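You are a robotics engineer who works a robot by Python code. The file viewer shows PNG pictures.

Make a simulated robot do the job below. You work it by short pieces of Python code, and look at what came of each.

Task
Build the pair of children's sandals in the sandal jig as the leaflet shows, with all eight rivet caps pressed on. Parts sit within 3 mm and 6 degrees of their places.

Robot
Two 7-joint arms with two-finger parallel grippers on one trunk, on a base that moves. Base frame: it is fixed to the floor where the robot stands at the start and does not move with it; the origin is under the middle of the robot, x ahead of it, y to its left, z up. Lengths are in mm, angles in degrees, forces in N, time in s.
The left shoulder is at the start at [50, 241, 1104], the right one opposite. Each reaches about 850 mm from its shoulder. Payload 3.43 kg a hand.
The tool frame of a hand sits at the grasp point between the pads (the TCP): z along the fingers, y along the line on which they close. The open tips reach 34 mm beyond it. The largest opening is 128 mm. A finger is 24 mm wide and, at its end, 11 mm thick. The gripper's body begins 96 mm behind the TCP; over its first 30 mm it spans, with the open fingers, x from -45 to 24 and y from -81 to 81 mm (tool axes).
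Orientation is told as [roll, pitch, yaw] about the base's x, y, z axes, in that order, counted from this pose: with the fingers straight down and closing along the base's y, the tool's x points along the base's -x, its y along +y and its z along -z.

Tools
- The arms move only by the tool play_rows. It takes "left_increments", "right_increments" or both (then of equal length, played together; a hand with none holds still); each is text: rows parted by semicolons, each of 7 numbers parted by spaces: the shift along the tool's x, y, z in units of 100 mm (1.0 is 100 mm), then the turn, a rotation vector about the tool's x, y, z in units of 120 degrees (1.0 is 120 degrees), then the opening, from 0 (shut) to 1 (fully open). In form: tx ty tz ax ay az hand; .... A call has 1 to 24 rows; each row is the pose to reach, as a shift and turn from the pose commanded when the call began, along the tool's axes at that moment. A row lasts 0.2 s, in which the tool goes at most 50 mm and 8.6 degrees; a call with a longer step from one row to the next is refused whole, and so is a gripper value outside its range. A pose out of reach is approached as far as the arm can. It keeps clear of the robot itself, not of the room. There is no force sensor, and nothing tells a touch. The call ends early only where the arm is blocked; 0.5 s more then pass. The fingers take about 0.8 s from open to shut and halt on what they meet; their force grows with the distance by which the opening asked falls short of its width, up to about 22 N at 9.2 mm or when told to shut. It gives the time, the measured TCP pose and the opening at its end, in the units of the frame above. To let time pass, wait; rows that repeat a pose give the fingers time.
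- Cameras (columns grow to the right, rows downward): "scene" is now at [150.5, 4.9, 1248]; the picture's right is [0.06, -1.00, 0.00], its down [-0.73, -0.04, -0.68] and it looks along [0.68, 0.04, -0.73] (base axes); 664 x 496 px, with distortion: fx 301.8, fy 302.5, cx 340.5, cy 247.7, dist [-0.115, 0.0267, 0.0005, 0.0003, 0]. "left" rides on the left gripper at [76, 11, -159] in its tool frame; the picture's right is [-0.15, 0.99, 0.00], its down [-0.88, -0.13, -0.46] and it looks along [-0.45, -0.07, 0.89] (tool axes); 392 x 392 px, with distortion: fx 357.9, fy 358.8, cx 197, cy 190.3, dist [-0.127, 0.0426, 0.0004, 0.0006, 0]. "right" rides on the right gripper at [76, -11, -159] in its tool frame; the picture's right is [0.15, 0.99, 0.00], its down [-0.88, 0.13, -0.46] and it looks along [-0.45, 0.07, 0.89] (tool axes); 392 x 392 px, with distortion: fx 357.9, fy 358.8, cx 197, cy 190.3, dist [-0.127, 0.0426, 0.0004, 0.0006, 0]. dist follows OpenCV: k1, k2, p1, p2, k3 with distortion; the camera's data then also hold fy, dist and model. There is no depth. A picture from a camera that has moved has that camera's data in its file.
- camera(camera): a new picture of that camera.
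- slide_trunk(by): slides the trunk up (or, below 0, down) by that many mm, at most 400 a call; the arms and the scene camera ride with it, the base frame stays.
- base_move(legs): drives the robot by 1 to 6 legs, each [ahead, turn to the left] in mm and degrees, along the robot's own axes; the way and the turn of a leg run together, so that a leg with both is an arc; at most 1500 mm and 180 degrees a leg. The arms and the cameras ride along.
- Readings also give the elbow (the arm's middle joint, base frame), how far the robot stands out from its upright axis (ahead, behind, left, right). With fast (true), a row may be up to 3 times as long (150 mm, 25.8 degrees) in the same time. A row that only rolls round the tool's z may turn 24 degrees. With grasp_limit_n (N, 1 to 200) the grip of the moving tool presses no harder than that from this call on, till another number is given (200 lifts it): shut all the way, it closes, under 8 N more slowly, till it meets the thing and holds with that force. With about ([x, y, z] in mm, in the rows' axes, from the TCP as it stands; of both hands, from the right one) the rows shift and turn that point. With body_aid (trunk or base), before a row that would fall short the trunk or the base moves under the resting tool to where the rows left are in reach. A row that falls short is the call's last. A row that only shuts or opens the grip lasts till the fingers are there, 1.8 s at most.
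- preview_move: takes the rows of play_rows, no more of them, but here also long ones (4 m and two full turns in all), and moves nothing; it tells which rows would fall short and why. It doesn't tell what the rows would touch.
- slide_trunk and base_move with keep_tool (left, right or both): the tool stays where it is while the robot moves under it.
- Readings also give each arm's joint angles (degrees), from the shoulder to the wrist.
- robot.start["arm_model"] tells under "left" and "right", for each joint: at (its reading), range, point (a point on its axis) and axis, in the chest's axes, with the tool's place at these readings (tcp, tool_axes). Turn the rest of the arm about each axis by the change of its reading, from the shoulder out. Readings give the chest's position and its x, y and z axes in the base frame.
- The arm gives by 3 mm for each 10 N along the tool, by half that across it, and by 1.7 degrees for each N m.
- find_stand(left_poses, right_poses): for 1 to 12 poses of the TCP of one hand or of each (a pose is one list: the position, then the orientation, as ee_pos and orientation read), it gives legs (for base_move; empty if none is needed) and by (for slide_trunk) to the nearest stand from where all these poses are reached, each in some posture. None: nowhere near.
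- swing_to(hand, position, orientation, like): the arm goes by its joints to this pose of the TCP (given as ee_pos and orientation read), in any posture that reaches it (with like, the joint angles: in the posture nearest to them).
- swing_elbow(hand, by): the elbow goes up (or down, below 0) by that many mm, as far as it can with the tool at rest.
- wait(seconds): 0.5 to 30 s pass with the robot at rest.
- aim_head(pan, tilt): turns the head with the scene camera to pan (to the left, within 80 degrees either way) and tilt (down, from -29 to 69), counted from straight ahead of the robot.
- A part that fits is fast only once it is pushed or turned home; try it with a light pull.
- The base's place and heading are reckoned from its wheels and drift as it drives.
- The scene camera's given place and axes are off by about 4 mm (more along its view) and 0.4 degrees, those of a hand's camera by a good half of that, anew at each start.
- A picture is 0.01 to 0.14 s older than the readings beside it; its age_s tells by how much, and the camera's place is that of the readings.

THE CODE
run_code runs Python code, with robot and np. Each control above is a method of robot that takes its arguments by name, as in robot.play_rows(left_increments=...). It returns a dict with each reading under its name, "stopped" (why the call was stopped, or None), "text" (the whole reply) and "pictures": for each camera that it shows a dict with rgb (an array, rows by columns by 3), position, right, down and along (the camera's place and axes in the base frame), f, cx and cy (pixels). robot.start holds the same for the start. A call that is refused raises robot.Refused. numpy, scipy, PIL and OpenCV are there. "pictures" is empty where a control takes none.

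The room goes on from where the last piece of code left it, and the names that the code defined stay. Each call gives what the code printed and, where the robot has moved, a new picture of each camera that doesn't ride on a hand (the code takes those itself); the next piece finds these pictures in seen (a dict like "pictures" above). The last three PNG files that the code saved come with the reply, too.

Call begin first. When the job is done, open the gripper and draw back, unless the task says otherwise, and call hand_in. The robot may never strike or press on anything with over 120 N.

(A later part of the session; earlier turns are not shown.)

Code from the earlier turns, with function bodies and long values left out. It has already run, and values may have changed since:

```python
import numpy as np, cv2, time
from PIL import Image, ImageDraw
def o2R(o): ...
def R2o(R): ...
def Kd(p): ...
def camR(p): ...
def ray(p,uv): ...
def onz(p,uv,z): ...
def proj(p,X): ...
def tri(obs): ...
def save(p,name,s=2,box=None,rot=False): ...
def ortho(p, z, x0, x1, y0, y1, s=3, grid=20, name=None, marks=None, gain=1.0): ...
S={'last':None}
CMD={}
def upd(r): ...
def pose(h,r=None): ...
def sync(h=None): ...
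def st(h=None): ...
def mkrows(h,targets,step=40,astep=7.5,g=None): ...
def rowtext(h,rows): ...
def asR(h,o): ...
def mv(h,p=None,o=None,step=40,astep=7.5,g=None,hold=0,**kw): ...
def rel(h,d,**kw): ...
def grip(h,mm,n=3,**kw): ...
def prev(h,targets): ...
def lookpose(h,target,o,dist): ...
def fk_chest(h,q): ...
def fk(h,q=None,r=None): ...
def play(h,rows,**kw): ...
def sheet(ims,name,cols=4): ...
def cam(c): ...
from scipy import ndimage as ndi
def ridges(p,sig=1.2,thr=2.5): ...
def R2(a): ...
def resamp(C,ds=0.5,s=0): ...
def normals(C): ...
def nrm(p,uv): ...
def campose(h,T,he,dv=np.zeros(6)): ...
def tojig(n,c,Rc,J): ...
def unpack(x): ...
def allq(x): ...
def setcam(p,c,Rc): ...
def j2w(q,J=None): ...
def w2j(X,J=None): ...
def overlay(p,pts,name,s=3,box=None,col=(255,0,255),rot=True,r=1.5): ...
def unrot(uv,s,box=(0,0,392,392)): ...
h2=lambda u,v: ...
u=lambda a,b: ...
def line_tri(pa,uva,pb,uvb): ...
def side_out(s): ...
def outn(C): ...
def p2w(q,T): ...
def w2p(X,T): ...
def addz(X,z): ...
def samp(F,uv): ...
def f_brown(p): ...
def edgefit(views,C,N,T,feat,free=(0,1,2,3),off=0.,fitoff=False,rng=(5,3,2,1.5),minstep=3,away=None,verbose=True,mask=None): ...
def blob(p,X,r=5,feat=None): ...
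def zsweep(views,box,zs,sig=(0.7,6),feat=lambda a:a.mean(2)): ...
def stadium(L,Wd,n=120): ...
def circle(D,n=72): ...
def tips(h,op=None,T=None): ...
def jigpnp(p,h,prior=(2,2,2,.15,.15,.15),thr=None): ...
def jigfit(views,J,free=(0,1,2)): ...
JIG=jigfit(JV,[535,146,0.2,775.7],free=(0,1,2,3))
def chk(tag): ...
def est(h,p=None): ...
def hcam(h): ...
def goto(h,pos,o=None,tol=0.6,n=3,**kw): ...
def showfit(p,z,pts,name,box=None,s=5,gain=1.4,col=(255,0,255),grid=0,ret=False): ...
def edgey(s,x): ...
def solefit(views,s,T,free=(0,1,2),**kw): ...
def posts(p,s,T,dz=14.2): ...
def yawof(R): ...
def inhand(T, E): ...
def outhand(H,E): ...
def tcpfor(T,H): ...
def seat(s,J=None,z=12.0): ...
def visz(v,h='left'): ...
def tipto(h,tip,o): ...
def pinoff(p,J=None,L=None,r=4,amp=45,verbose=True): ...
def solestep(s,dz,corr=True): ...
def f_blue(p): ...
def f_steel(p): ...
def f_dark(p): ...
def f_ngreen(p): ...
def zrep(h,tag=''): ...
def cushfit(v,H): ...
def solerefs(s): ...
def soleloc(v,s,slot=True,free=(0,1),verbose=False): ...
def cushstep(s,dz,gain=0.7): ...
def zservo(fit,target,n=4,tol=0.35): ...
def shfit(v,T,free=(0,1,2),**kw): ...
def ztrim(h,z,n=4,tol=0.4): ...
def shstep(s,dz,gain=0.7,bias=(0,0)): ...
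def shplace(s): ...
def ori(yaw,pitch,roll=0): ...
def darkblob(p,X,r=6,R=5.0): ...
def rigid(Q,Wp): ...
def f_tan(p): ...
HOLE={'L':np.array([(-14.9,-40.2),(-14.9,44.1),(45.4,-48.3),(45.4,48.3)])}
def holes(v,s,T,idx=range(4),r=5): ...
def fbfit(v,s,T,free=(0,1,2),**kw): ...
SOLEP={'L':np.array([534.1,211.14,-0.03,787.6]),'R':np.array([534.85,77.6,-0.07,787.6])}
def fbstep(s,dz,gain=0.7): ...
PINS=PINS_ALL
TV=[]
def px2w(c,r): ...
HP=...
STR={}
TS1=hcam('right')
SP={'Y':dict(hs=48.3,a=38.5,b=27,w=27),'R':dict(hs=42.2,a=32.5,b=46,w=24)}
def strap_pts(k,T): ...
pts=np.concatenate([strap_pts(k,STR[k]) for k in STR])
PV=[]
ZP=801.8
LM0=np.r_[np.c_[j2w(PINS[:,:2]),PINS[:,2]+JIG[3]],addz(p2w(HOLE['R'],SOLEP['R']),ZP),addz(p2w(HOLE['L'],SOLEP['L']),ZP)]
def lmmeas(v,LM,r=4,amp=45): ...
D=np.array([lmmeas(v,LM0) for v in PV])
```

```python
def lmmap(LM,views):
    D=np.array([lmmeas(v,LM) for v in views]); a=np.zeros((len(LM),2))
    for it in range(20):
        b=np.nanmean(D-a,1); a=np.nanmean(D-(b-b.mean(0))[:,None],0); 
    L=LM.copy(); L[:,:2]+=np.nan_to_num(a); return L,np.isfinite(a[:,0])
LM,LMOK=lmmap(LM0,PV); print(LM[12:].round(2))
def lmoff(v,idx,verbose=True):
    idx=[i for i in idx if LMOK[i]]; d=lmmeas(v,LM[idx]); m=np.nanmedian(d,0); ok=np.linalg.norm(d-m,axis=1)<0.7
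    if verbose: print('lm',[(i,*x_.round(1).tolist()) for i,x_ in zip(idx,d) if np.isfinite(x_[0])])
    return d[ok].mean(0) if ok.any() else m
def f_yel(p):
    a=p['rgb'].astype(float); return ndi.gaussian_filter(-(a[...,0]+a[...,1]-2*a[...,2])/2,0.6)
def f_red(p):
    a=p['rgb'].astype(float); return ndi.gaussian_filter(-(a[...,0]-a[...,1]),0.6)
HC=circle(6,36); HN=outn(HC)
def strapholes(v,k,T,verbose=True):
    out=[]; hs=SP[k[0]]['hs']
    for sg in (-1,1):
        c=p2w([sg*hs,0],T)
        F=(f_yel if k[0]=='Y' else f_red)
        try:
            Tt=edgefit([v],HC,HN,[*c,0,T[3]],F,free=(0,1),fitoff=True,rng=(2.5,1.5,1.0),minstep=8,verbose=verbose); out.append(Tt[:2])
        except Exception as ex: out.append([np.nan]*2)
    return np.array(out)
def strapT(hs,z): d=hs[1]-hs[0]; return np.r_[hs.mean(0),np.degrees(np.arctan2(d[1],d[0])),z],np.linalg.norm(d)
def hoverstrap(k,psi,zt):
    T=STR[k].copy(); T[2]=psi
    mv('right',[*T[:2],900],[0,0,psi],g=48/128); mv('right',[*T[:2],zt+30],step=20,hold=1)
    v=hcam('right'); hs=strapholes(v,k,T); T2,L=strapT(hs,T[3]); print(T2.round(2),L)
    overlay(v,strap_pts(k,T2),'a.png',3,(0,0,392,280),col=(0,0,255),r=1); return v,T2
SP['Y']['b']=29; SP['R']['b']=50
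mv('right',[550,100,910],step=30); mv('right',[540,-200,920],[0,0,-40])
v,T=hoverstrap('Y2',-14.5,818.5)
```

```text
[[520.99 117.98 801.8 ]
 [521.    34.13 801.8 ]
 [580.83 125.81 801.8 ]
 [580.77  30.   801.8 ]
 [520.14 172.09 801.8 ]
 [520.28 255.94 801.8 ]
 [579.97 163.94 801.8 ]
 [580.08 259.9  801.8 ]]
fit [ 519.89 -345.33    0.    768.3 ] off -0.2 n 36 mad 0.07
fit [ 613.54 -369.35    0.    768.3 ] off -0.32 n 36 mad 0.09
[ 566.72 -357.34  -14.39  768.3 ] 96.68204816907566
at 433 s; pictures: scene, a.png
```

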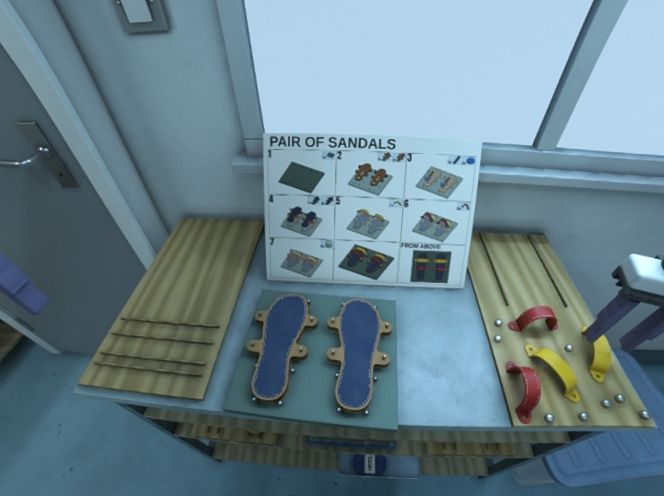

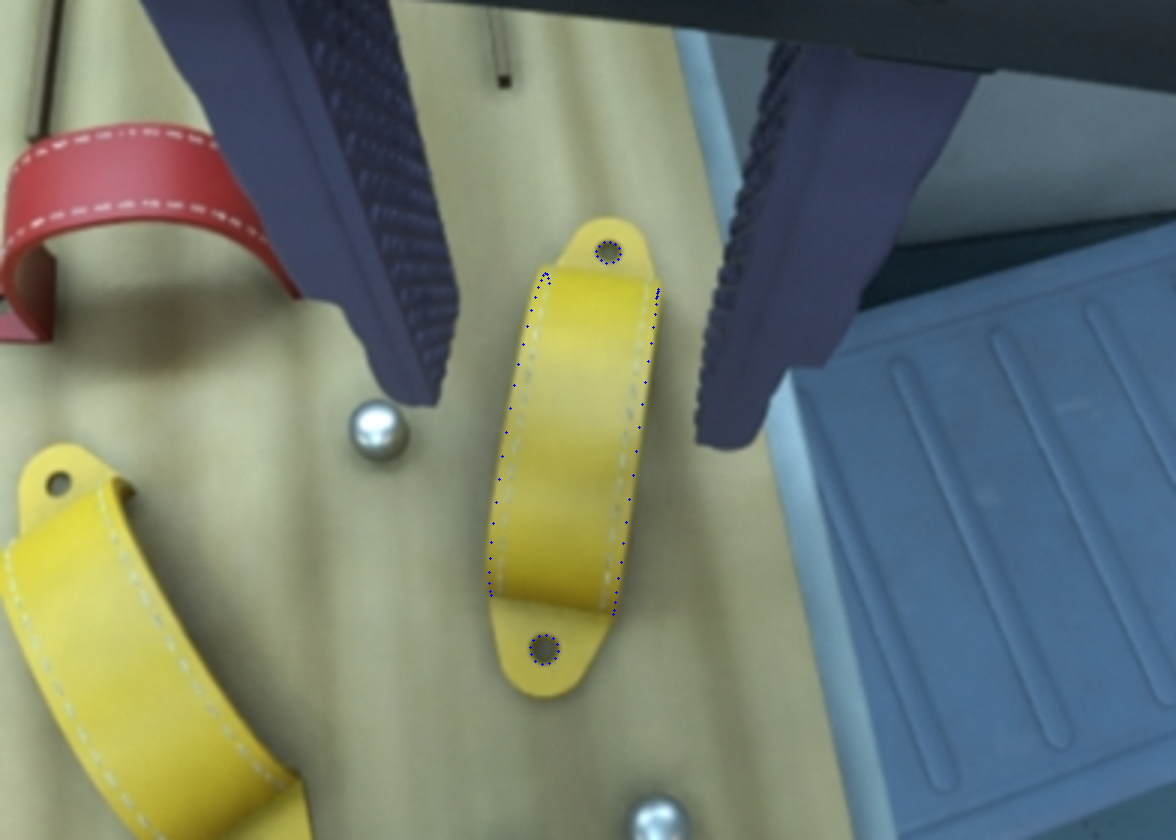

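```python
def pickstrap(k,T,v,zt):
    mv('right',CMD['right'][0]+np.r_[T[:2]-v['est'][0][:2],-18],[0,0,T[2]],step=9,g=42/128,hold=1)
    rel('right',np.r_[(T[:2]-est('right')[0][:2])*0.7,zt-CMD['right'][0][2]],step=6,hold=1); zrep('right')
    v0=hcam('right'); print('open',grip('right',0,n=4)); v1=hcam('right')
    hs=strapholes(v1,k,T); T1,L=strapT(hs,T[3]); H=inhand(T1,v1['est']); print('H',H.round(2),'L',round(L,2))
    rel('right',[0,0,12],step=5); rel('right',[0,0,30],step=15,hold=1); v2=hcam('right')
    T2=outhand(H,v2['est']); hs=strapholes(v2,k,T2,verbose=False); T2,L2=strapT(hs,T2[3]); print('H2',inhand(T2,v2['est']).round(2),'L',round(L2,2))
    sheet([overlay(q,None,None,2.5,(90,0,310,280)) for q in (v0,v1,v2)],'a.png',3)
    return H,L
H,L=pickstrap('Y2',T,v,818.5)
```

```text
cmd [ 566.5 -358.4  818.5] read [ 565.8 -356.9  819.3] fk [ 567.  -356.2  818.2]
open 27.3
fit [ 519.9  -344.32    0.    768.3 ] off -0.13 n 36 mad 0.01
fit [ 613.68 -368.33    0.    768.3 ] off -0.26 n 36 mad 0.1
H [  0.47   0.93   0.05 -50.6 ] L 96.8
H2 [  0.59   0.97   0.05 -50.6 ] L 97.01
at 438 s; pictures: scene, a.png
```

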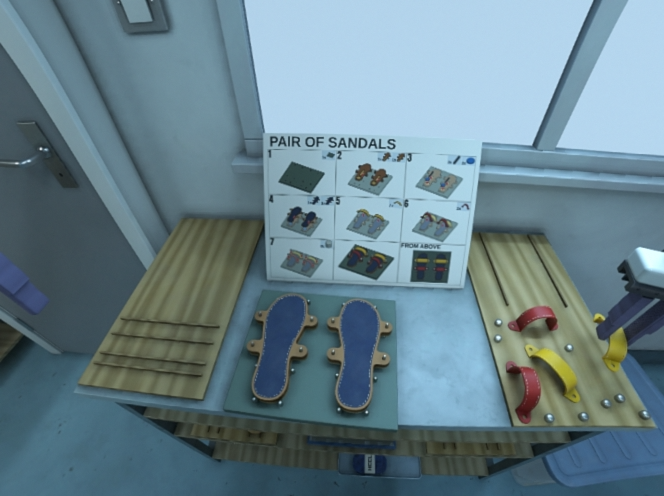

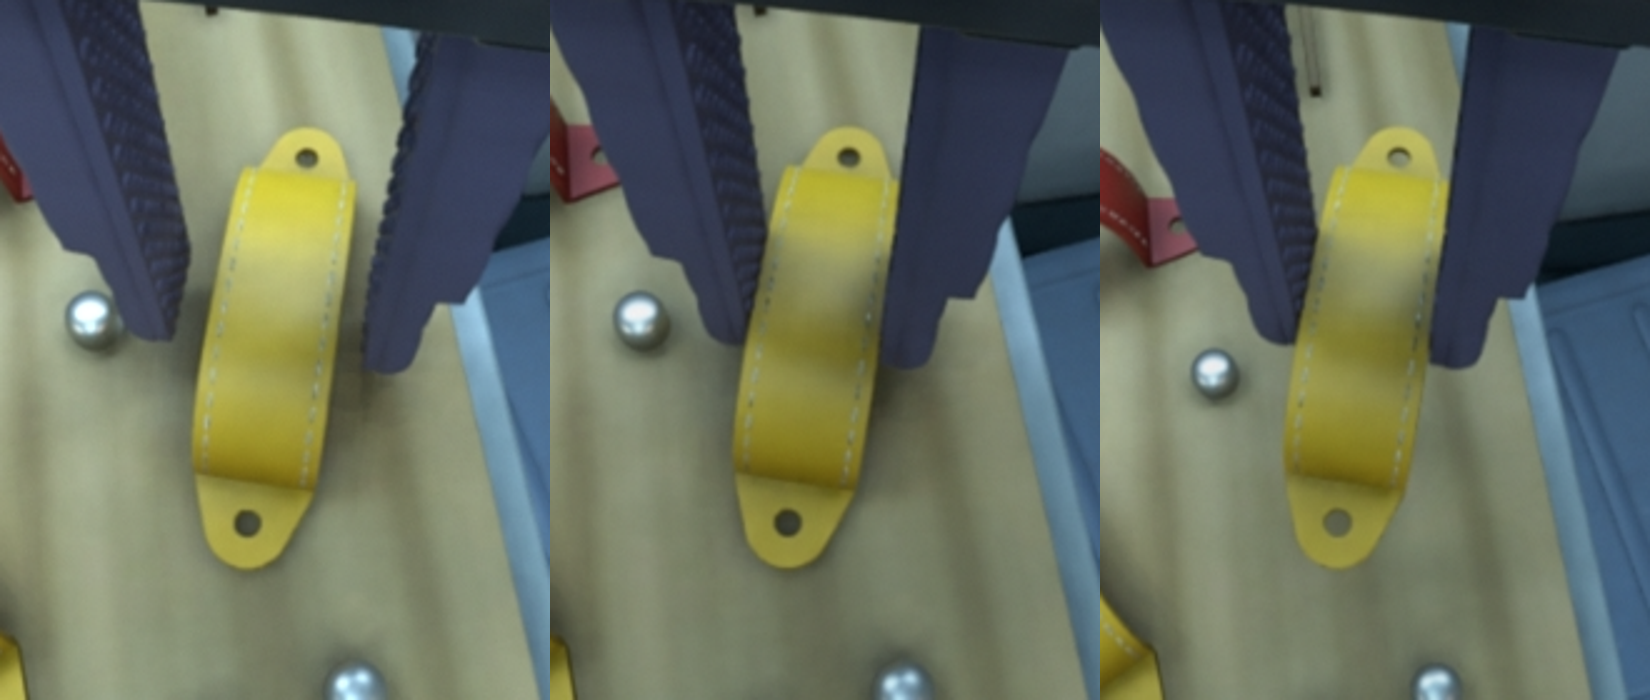

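```python
ZF=792.6
def straptarget(n,f,d=np.zeros(2)):
    a=LM[n,:2]+d; b=LM[f,:2]+d; T,Lp=strapT(np.array([a,b]),ZF+2); return T,Lp
def strapstep(k,n,f,dz,gain=0.7,verbose=True):
    v=hcam('right'); d=lmoff(v,[i for i in range(20) if i not in (n,f) and i not in COVERED],verbose)
    Ts,Lp=straptarget(n,f,d); T=outhand(H,v['est']); e=T[:3]-Ts[:3]
    e[:2]-=R2(T[2])@[(L-Lp)*0.25,0]
    hs=strapholes(v,k,T,verbose=False); ex=p2w([[-L/2,0],[L/2,0]],T)
    print('err',e.round(2),'gap',(T[3]-Ts[3]).round(1),'dholes',(hs-ex).round(1).tolist(),end=' '); zrep('right')
    if dz is not None:
        o=R2o(CMD['right'][1]); o[2]-=e[2]*gain
        mv('right',CMD['right'][0]+np.r_[-e[:2]*gain,dz],o,step=5,hold=1)
    return v,e
COVERED=set()
def strapover(k,n,f):
    Ts,Lp=straptarget(n,f); pos,o=tcpfor(Ts,H); print(pos,o)
    zc=max(pos[2]+70,CMD['right'][0][2]); mv('right',np.r_[CMD['right'][0][:2],zc],step=25)
    mv('right',[pos[0],-60,zc],o,step=35); mv('right',np.r_[pos[:2],zc],step=35); mv('right',pos+[0,0,18],step=15,hold=2)
    strapstep(k,n,f,-3); strapstep(k,n,f,-2.5)
    for i in range(4):
        v,e=strapstep(k,n,f,None,verbose=False)
        if np.linalg.norm(e[:2])<0.6 and abs(e[2])<0.4: break
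        strapstep(k,n,f,0,verbose=False)
    overlay(v,LM,'a.png',3,(0,0,392,280)); return v
v=strapover('Y2',19,18)
```

```text
[579.09216711 212.39455522 845.20119202] [0, 0, np.float64(-90.11515918340811)]
lm [(3, -0.2, 0.9), (4, -0.7, 0.8), (5, -0.5, 0.9), (7, -0.5, 1.0), (8, -0.8, 0.5), (12, -1.4, 0.5), (14, -0.3, 0.8), (16, -0.3, 0.8), (17, -0.3, 1.0)]
err [-0.34  0.13  0.05] gap 18.1 dholes [[0.1, 0.0], [0.2, -0.1]]  cmd [579.1 212.4 863.2] read [578.8 212.3 863.4] fk [577.6 214.  862.5]
lm [(3, -0.0, 0.3), (4, -0.5, -0.0), (5, -0.4, 0.2), (7, -0.4, 0.3), (12, -2.2, -0.4), (14, -0.1, -0.0), (16, -0.2, 0.2), (17, -0.1, 0.4)]
err [-0.57  1.32  0.04] gap 15.7 dholes [[0.1, -0.0], [0.3, -0.5]]  cmd [579.3 212.3 860.2] read [578.8 213.2 861.4] fk [577.7 214.3 859.5]
err [-0.66 -0.17  0.  ] gap 12.8 dholes [[0.1, 0.1], [0.2, -0.3]]  cmd [579.7 211.4 857.7] read [578.3 212.2 858.2] fk [578.2 213.8 858.3]
err [-0.66 -0.17  0.  ] gap 12.8 dholes [[0.2, 0.1], [0.3, -0.3]]  cmd [579.7 211.4 857.7] read [578.3 212.2 858.2] fk [578.2 213.8 858.3]
err [ 0.45 -0.06  0.04] gap 12.6 dholes [[-0.0, 0.1], [0.3, -0.4]]  cmd [580.2 211.5 857.7] read [580.5 211.7 856.9] fk [578.6 213.7 857.7]
at 447 s; pictures: scene, a.png
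```

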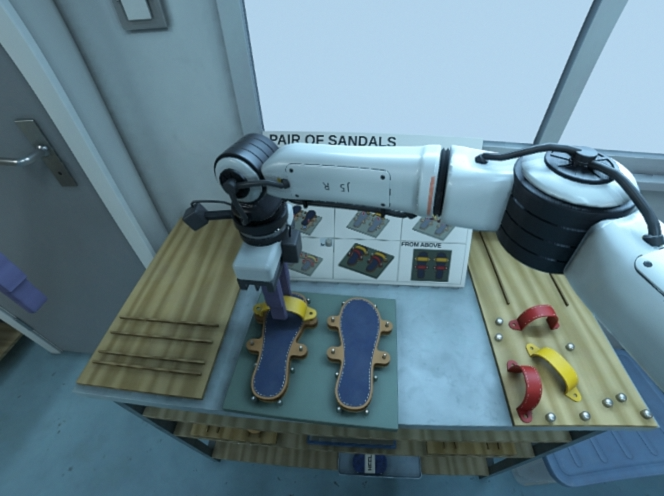

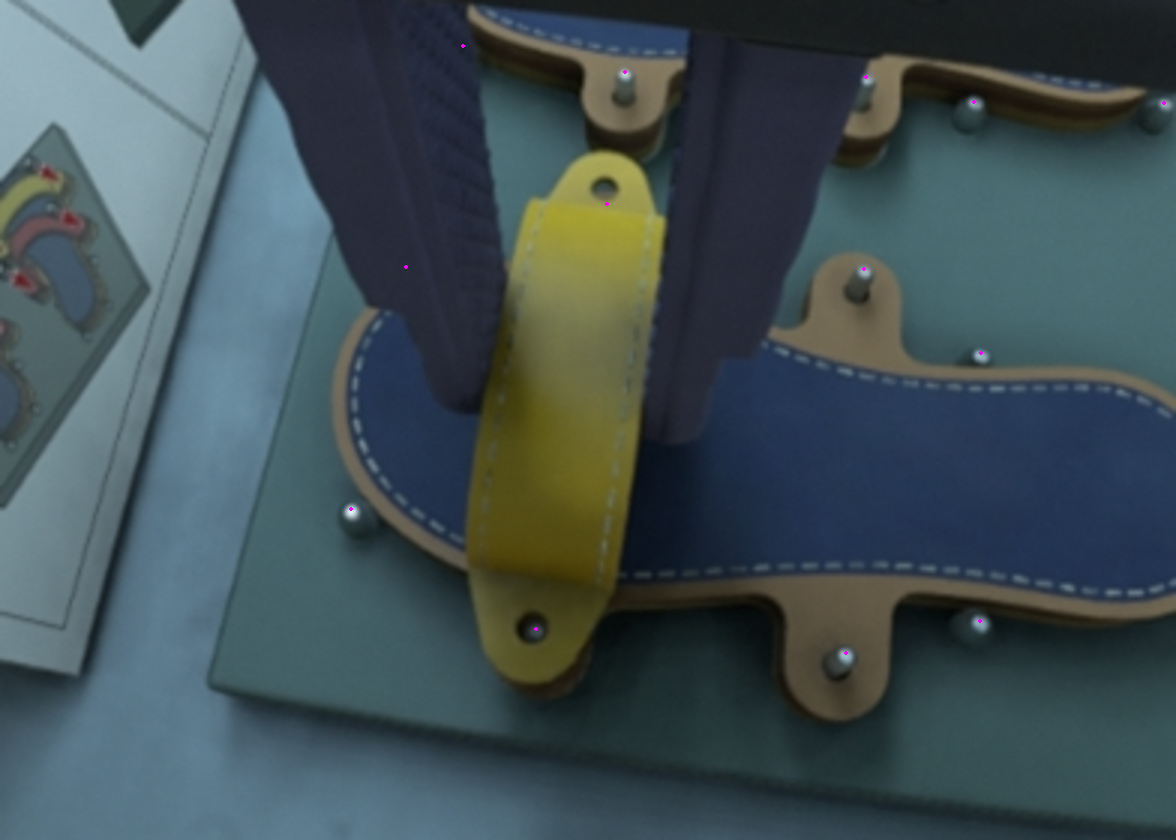

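```python
def strapdown(k,n,f,steps=(-3,-3)):
    ims=[]
    for dz in steps:
        rel('right',[0,0,dz],step=3,hold=1); v,e=strapstep(k,n,f,None,verbose=False); ims.append(v)
    sheet([overlay(q,None,None,4,(150,30,250,250)) for q in ims],'a.png',4); return v,e
v,e=strapdown('Y2',19,18)
```

```text
err [0.13 1.07 0.04] gap 9.7 dholes [[0.0, 0.0], [0.2, -0.2]]  cmd [580.2 211.5 854.7] read [578.7 213.  854.8] fk [578.5 214.8 854.2]
err [0.34 0.44 0.05] gap 6.9 dholes [[0.0, 0.0], [0.1, -0.2]]  cmd [580.2 211.5 851.7] read [579.  212.  852.2] fk [577.7 214.5 851.6]
at 448 s; pictures: scene, a.png
```

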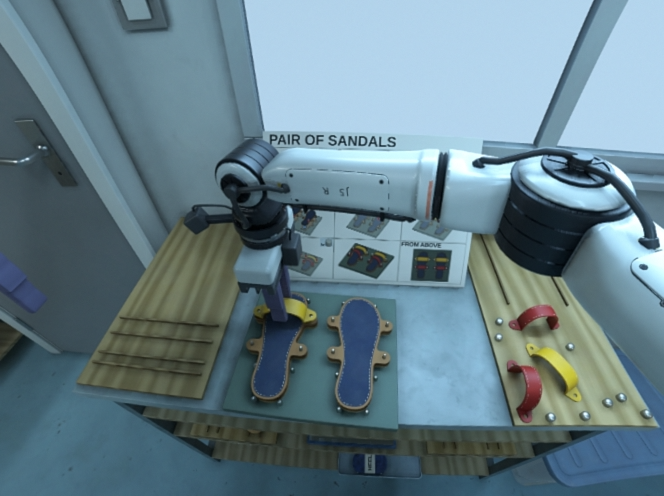

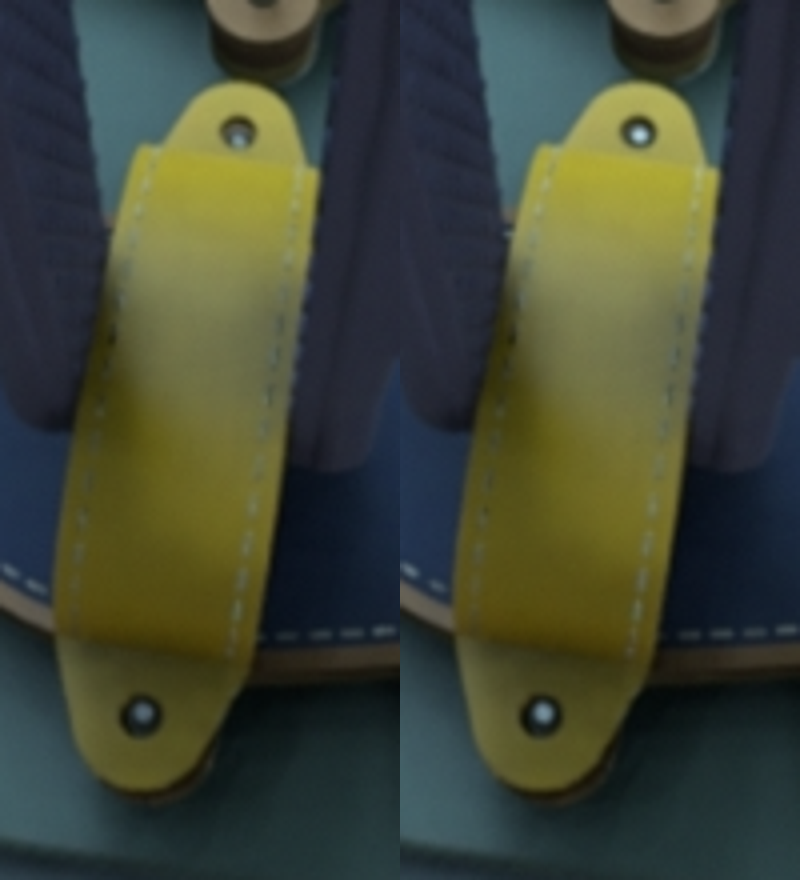

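```python
def strapfinish(k,n,f,dz):
    rel('right',[0,0,dz],step=3,hold=1); v,e=strapstep(k,n,f,None,verbose=False)
    grip('right',40,n=3); rel('right',[0,0,24],step=8); rel('right',[0,0,12],step=12,g=70/128,hold=1); v2=hcam('right')
    sheet([overlay(q,None,None,3.5,(130,30,270,250)) for q in (v,v2)],'b.png',4); return v2
strapfinish('Y2',19,18,-7.3)
mv('right',np.r_[CMD['right'][0][:2],915],step=25); mv('right',[540,-150,920],[0,0,-120]); print(prev('right',[([*STR['Y1'][:2],900],[0,0,-148.8]),([*STR['Y1'][:2],818],[0,0,-148.8])]))
v,T=hoverstrap('Y1',-148.8,818.5)
```

```text
err [0.66 0.55 0.  ] gap -0.9 dholes [[0.3, -0.0], [0.2, -0.6]]  cmd [580.2 211.5 844.4] read [579.4 212.4 843.7] fk [579.1 214.1 844. ]
every row is in reach
fit [ 566.35 -236.55    0.    768.3 ] off -0.16 n 36 mad 0.02
fit [ 483.85 -286.23    0.    768.3 ] off -0.27 n 36 mad 0.03
[ 525.1  -261.39 -148.94  768.3 ] 96.31208321741438
at 457 s; pictures: scene, b.png, a.png
```

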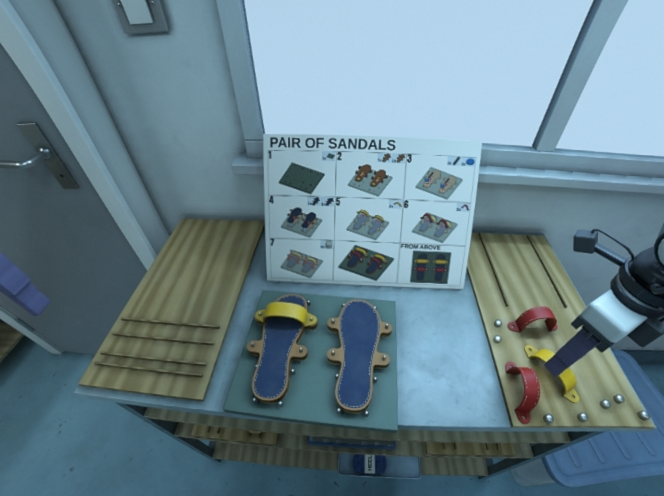

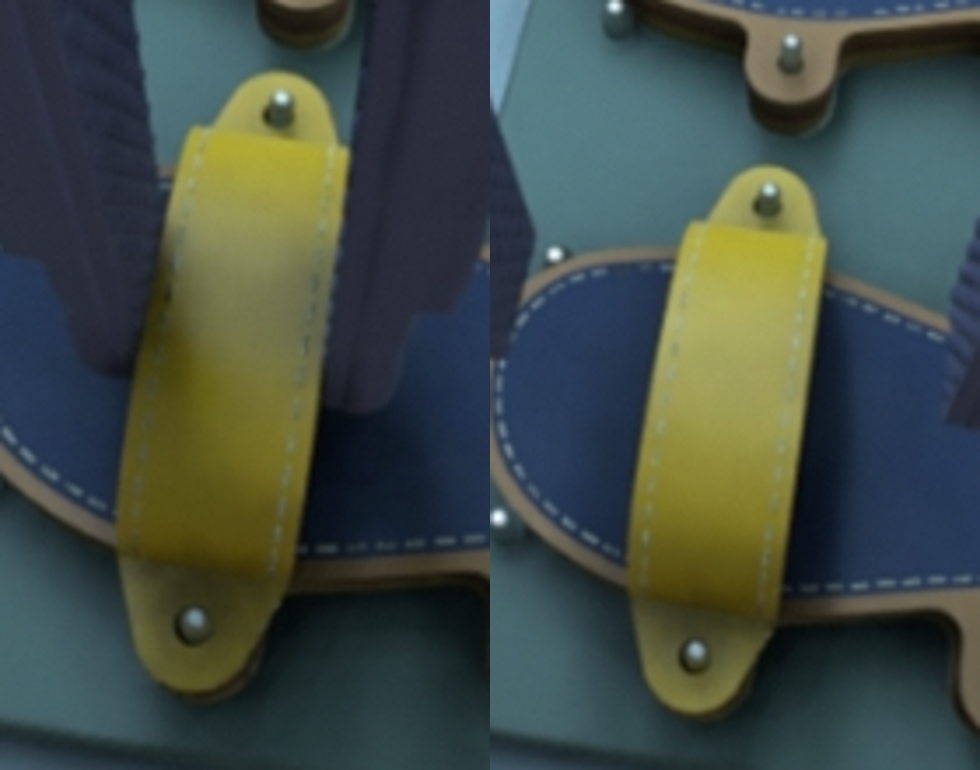

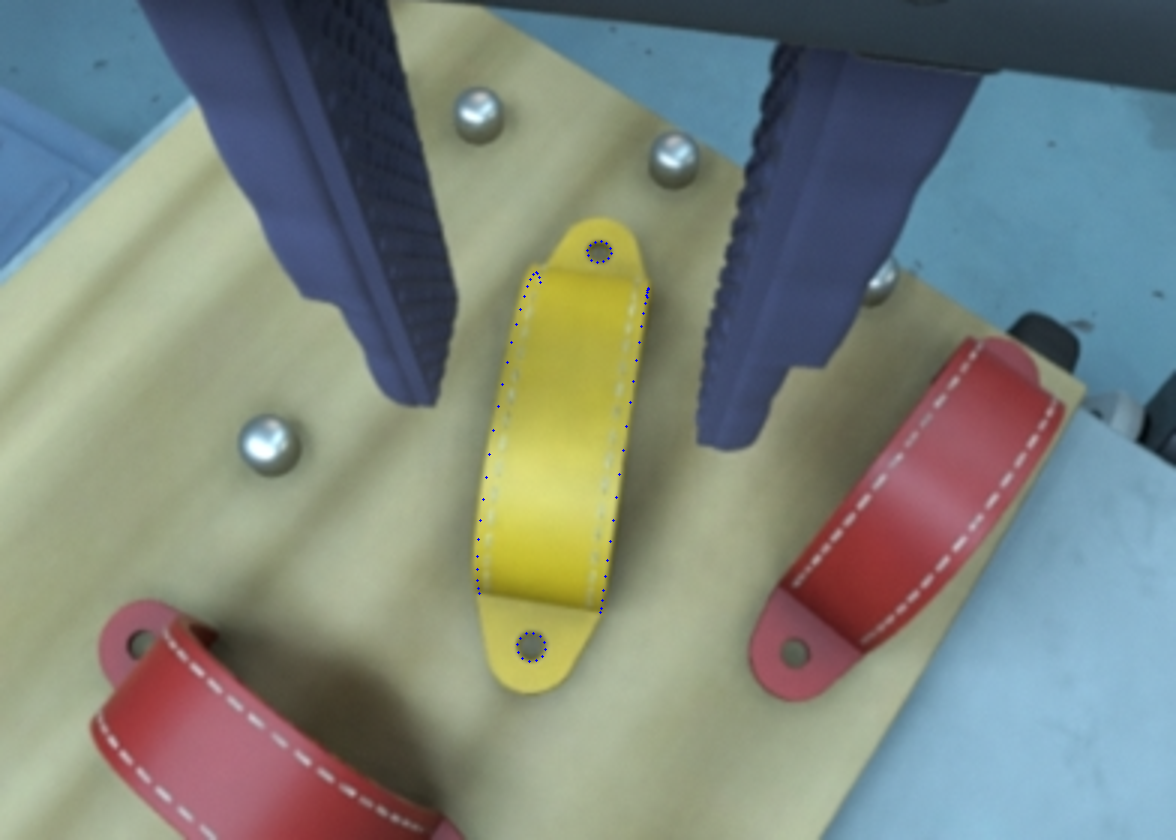

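```python
H,L=pickstrap('Y1',T,v,818.5); Image.open('a.png').save('b.png')
assert 25<S['last']['right_opening']<30
v=strapover('Y1',14,15)
```

```text
cmd [ 525.  -263.2  818.5] read [ 524.9 -260.9  817.2] fk [ 525.3 -260.3  818. ]
open 27.2
fit [ 566.61 -236.45    0.    768.3 ] off -0.09 n 36 mad 0.02
fit [ 483.89 -286.53    0.    768.3 ] off -0.2 n 36 mad 0.0
H [  0.15   0.28   0.2  -49.69] L 96.71
H2 [  0.14   0.31   0.2  -49.69] L 96.78
[580.52167209  78.05047651 844.29138012] [0, 0, np.float64(-90.2343982674286)]
lm [(0, -1.0, -0.2), (4, -0.8, -0.2), (6, -1.0, -0.2), (12, -0.7, -0.3), (13, -0.9, -0.2)]
err [-0.56  2.3   0.19] gap 18.0 dholes [[-0.2, 0.0], [0.1, -0.4]]  cmd [580.5  78.1 862.3] read [578.2  80.1 861.8] fk [579.   79.7 863.4]
lm [(0, -0.9, 0.0), (2, 2.6, 5.9), (4, -1.1, -0.5), (6, -1.2, -0.6), (12, -0.9, -0.4), (13, -0.8, -0.5)]
err [ 0.2   1.03 -0.16] gap 15.3 dholes [[-0.3, 0.1], [0.0, -0.5]]  cmd [580.9  76.4 859.3] read [580.1  79.1 859.5] fk [579.2  78.1 860.2]
err [-0.06 -0.28 -0.15] gap 12.1 dholes [[-0.1, 0.2], [0.0, -0.3]]  cmd [580.8  75.7 856.8] read [580.5  77.3 855.6] fk [579.8  77.5 857.6]
at 470 s; pictures: scene, b.png, a.png
```

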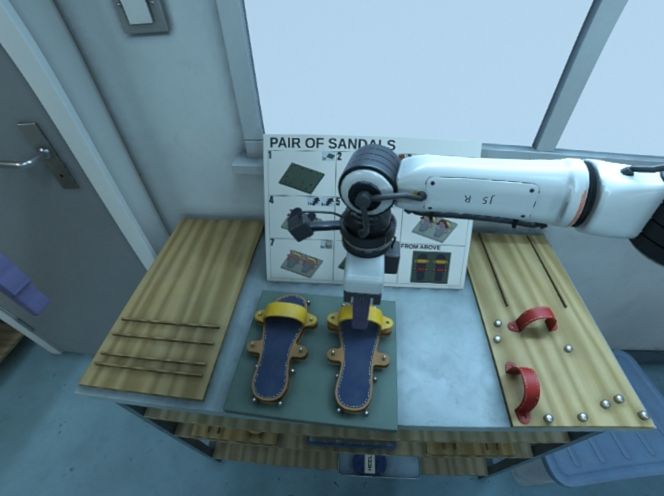

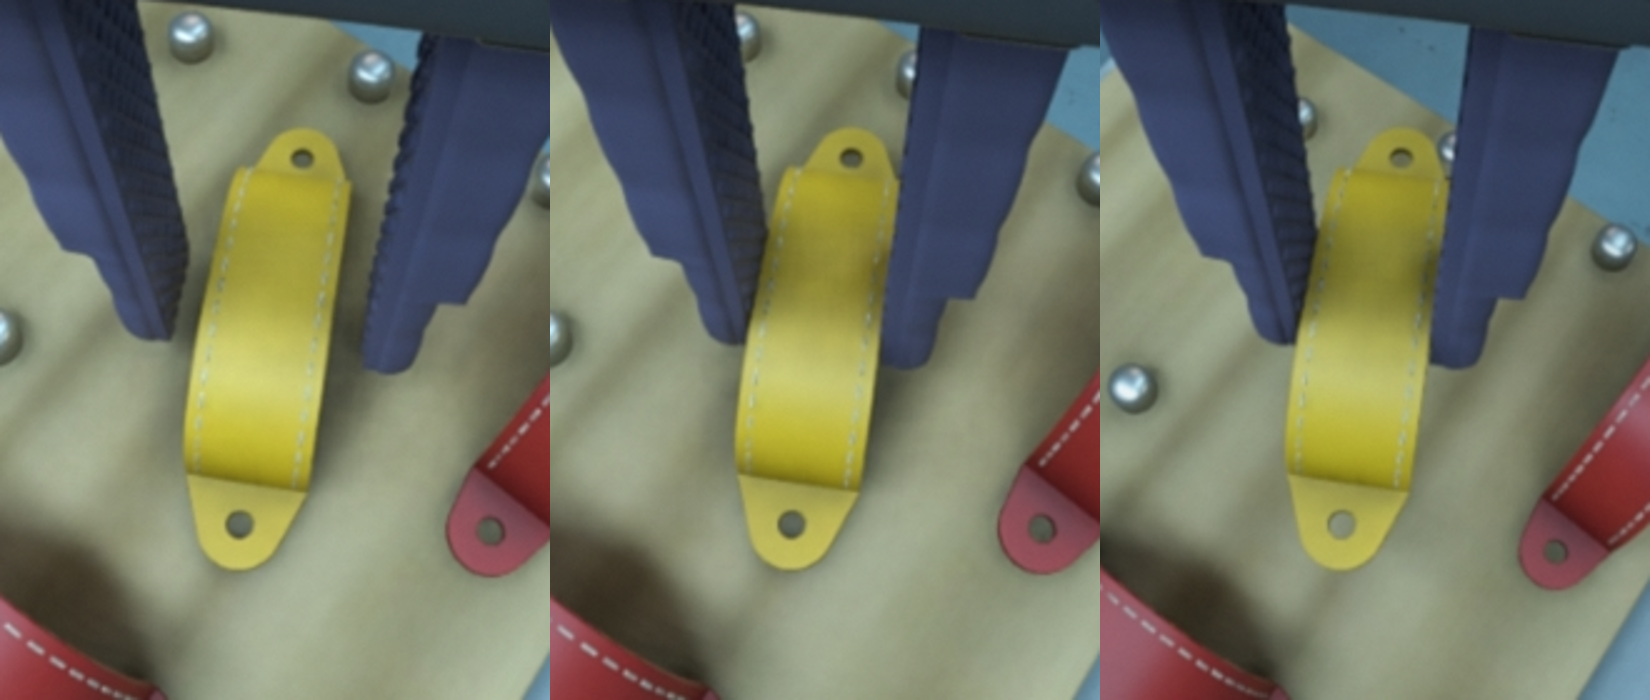

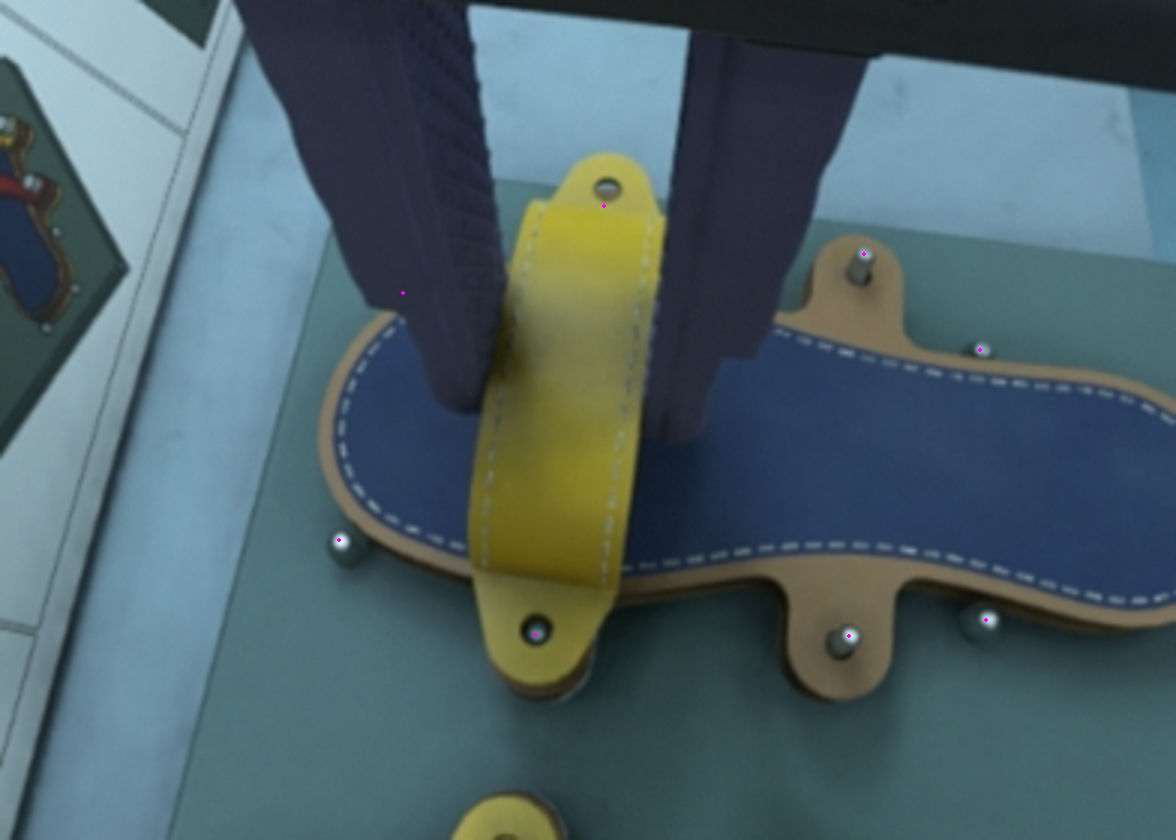

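```python
v,e=strapdown('Y1',14,15)
```

```text
err [-0.07 -0.19 -0.17] gap 9.1 dholes [[-0.2, 0.2], [-0.0, 0.1]]  cmd [580.8  75.7 853.8] read [579.6  76.7 852.6] fk [578.8  77.5 853.8]
err [-0.08  0.01 -0.16] gap 6.3 dholes [[-0.1, 0.1], [0.0, -0.0]]  cmd [580.8  75.7 850.8] read [579.1  78.  849.7] fk [579.   77.6 851.4]
at 471 s; pictures: scene, a.png
```

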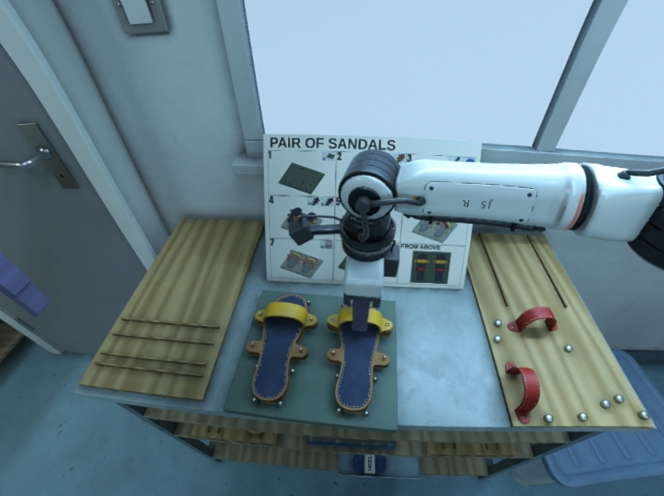

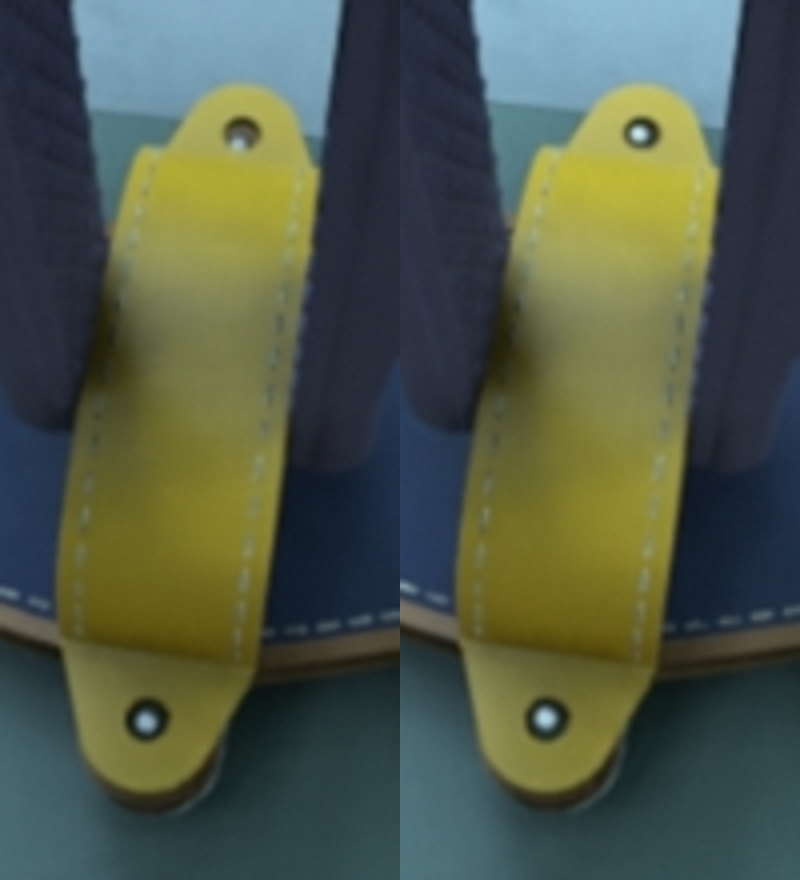

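```python
strapfinish('Y1',14,15,-6.8)
mv('right',np.r_[CMD['right'][0][:2],915],step=25); mv('right',[580,-150,920],[0,0,-85])
v,T=hoverstrap('R1',-84.8,838)
```

```text
err [ 0.11 -0.76 -0.13] gap 0.1 dholes [[0.3, -0.2], [0.1, -0.2]]  cmd [580.8  75.7 844. ] read [580.1  77.1 845. ] fk [578.9  77.  845.1]
fit [ 613.93 -217.34    0.    768.3 ] off -0.18 n 36 mad 0.08
fit [ 621.78 -303.18    0.    768.3 ] off -0.89 n 36 mad 0.13
[ 617.86 -260.26  -84.78  768.3 ] 86.19638801221971
at 479 s; pictures: scene, b.png, a.png
```

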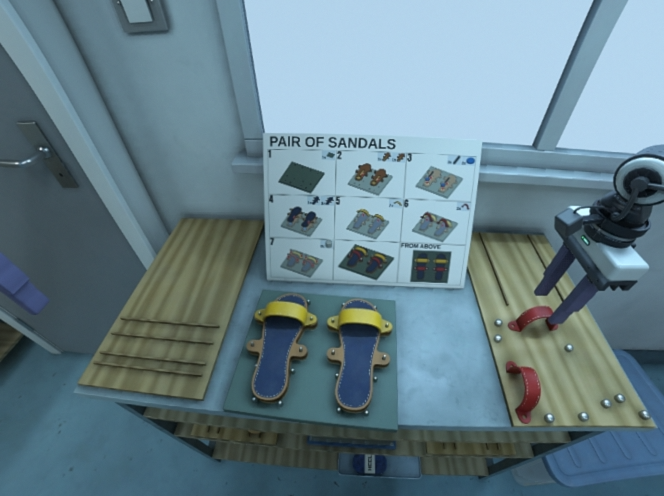

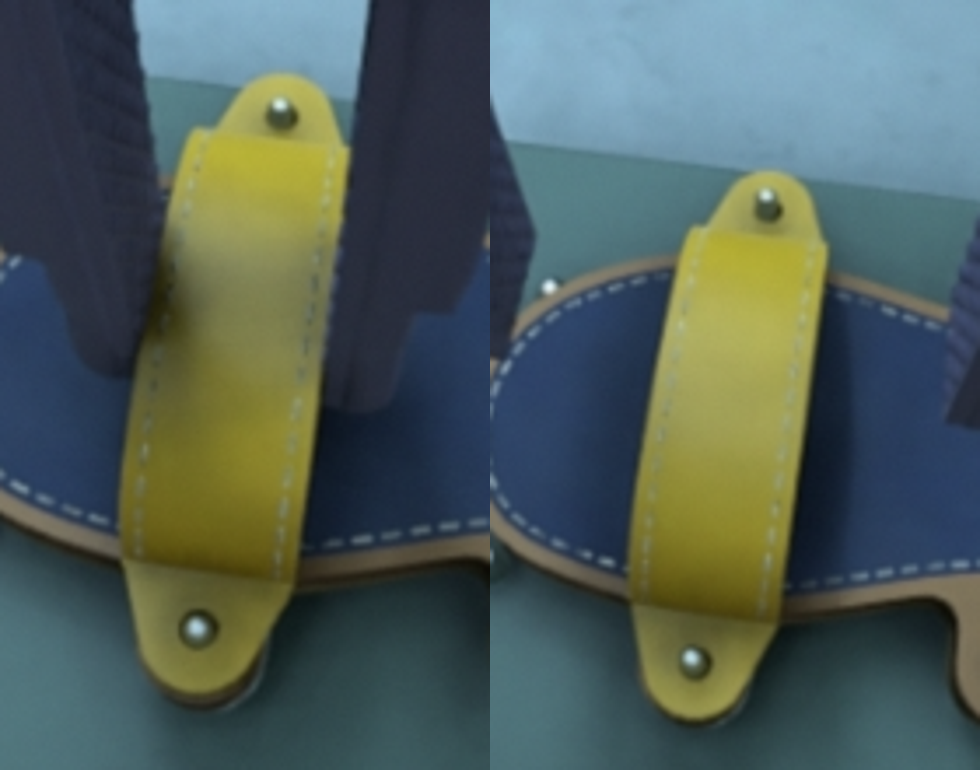

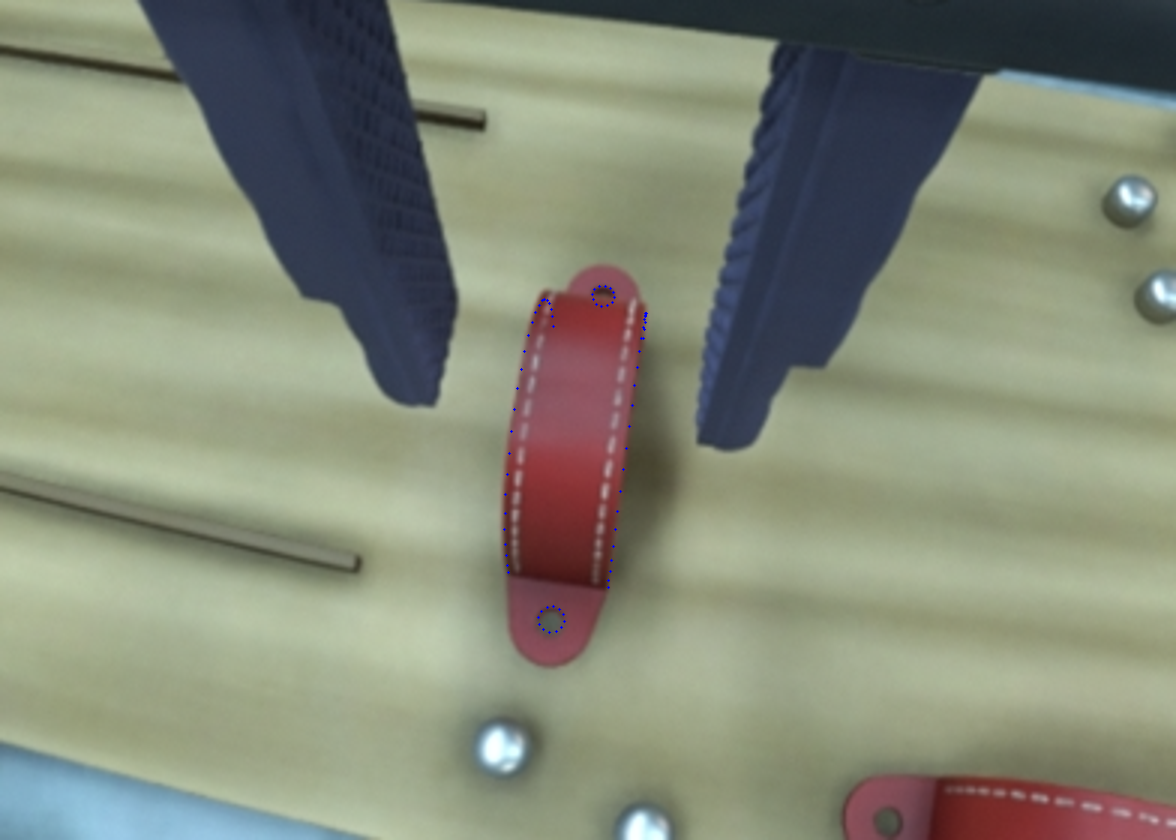

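```python
strapholes_old=strapholes
aa=np.radians(np.linspace(-55,55,30)); FC=np.c_[np.cos(aa),np.sin(aa)]*10; FN=FC/10
def strapholes(v,k,T,verbose=True):
    if k[0]=='Y': return strapholes_old(v,k,T,verbose)
    hs=42.2
    n=edgefit([v],HC,HN,[*p2w([-hs,0],T),0,T[3]],f_red,free=(0,1),fitoff=True,rng=(2.5,1.5,1.0),minstep=8,verbose=verbose)[:2]
    try:
        f=edgefit([v],FC,FN,[*p2w([hs,0],T),T[2],T[3]],lambda p:-f_red(p),free=(0,1),rng=(2.5,1.5,1.0),minstep=8,verbose=verbose)[:2]
    except Exception: return np.array([n,[np.nan]*2])
    d=f-n
    if verbose: print('   foot-tip spacing',np.linalg.norm(d).round(2))
    return np.array([n,n+d/np.linalg.norm(d)*84.4])
T,L=strapT(strapholes(v,'R1',STR['R1']),768.3); print(T)
H,L=pickstrap('R1',T,v,838); Image.open('a.png').save('b.png')
assert 21<S['last']['right_opening']<27 and abs(H[2])<0.8
v=strapover('R1',17,16)
```

```text
fit [ 613.93 -217.34    0.    768.3 ] off -0.18 n 36 mad 0.08
fit [ 621.75 -301.33  -84.8   768.3 ] off 0.0 n 30 mad 0.05
   foot-tip spacing 84.35
[ 617.84280663 -259.3602552   -84.68174071  768.3       ]
 cmd [ 618.8 -261.2  838. ] read [ 619.4 -259.9  836.3] fk [ 618.6 -259.4  837.2]
open 23.7
fit [ 613.08 -217.58    0.    768.3 ] off -0.13 n 36 mad 0.02
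fit [ 620.77 -301.72  -84.68  768.3 ] off 0.0 n 30 mad 0.02
   foot-tip spacing 84.5
H [ -0.25  -2.04   0.01 -69.15] L 84.4
H2 [ -0.33  -1.97  -0.   -69.15] L 84.4
[522.24485828 213.75746878 863.7530264 ] [0, 0, np.float64(-90.10609392041175)]
lm [(0, 4.5, 1.8), (1, 0.1, 0.5), (3, -0.1, 0.4), (7, 0.2, 0.2), (8, 0.0, 0.3), (11, 0.1, 0.2), (12, 0.0, 0.5), (19, -0.1, 0.9)]
err [-0.95  2.3   0.01] gap 17.9 dholes [[-0.1, 0.2], [0.2, 0.2]]  cmd [522.2 213.8 881.8] read [521.7 216.5 881.3] fk [520.9 216.5 880.9]
lm [(0, 3.3, 0.7), (1, 0.4, 0.3), (3, 0.2, 0.2), (7, 0.3, 0.2), (8, 0.3, 0.2), (11, 0.4, 0.0), (12, 0.3, 0.3), (19, 0.1, 0.7)]
err [-1.04  0.22  0.01] gap 14.7 dholes [[-0.0, 0.1], [0.2, 0.1]]  cmd [522.9 212.2 878.8] read [521.3 213.5 877.5] fk [521.4 214.6 878.4]
err [-0.11 -0.1   0.04] gap 12.2 dholes [[0.0, -0.1], [0.2, -0.1]]  cmd [523.6 212.  876.3] read [521.9 213.9 874.8] fk [521.9 214.1 875.2]
at 492 s; pictures: scene, b.png, a.png
```

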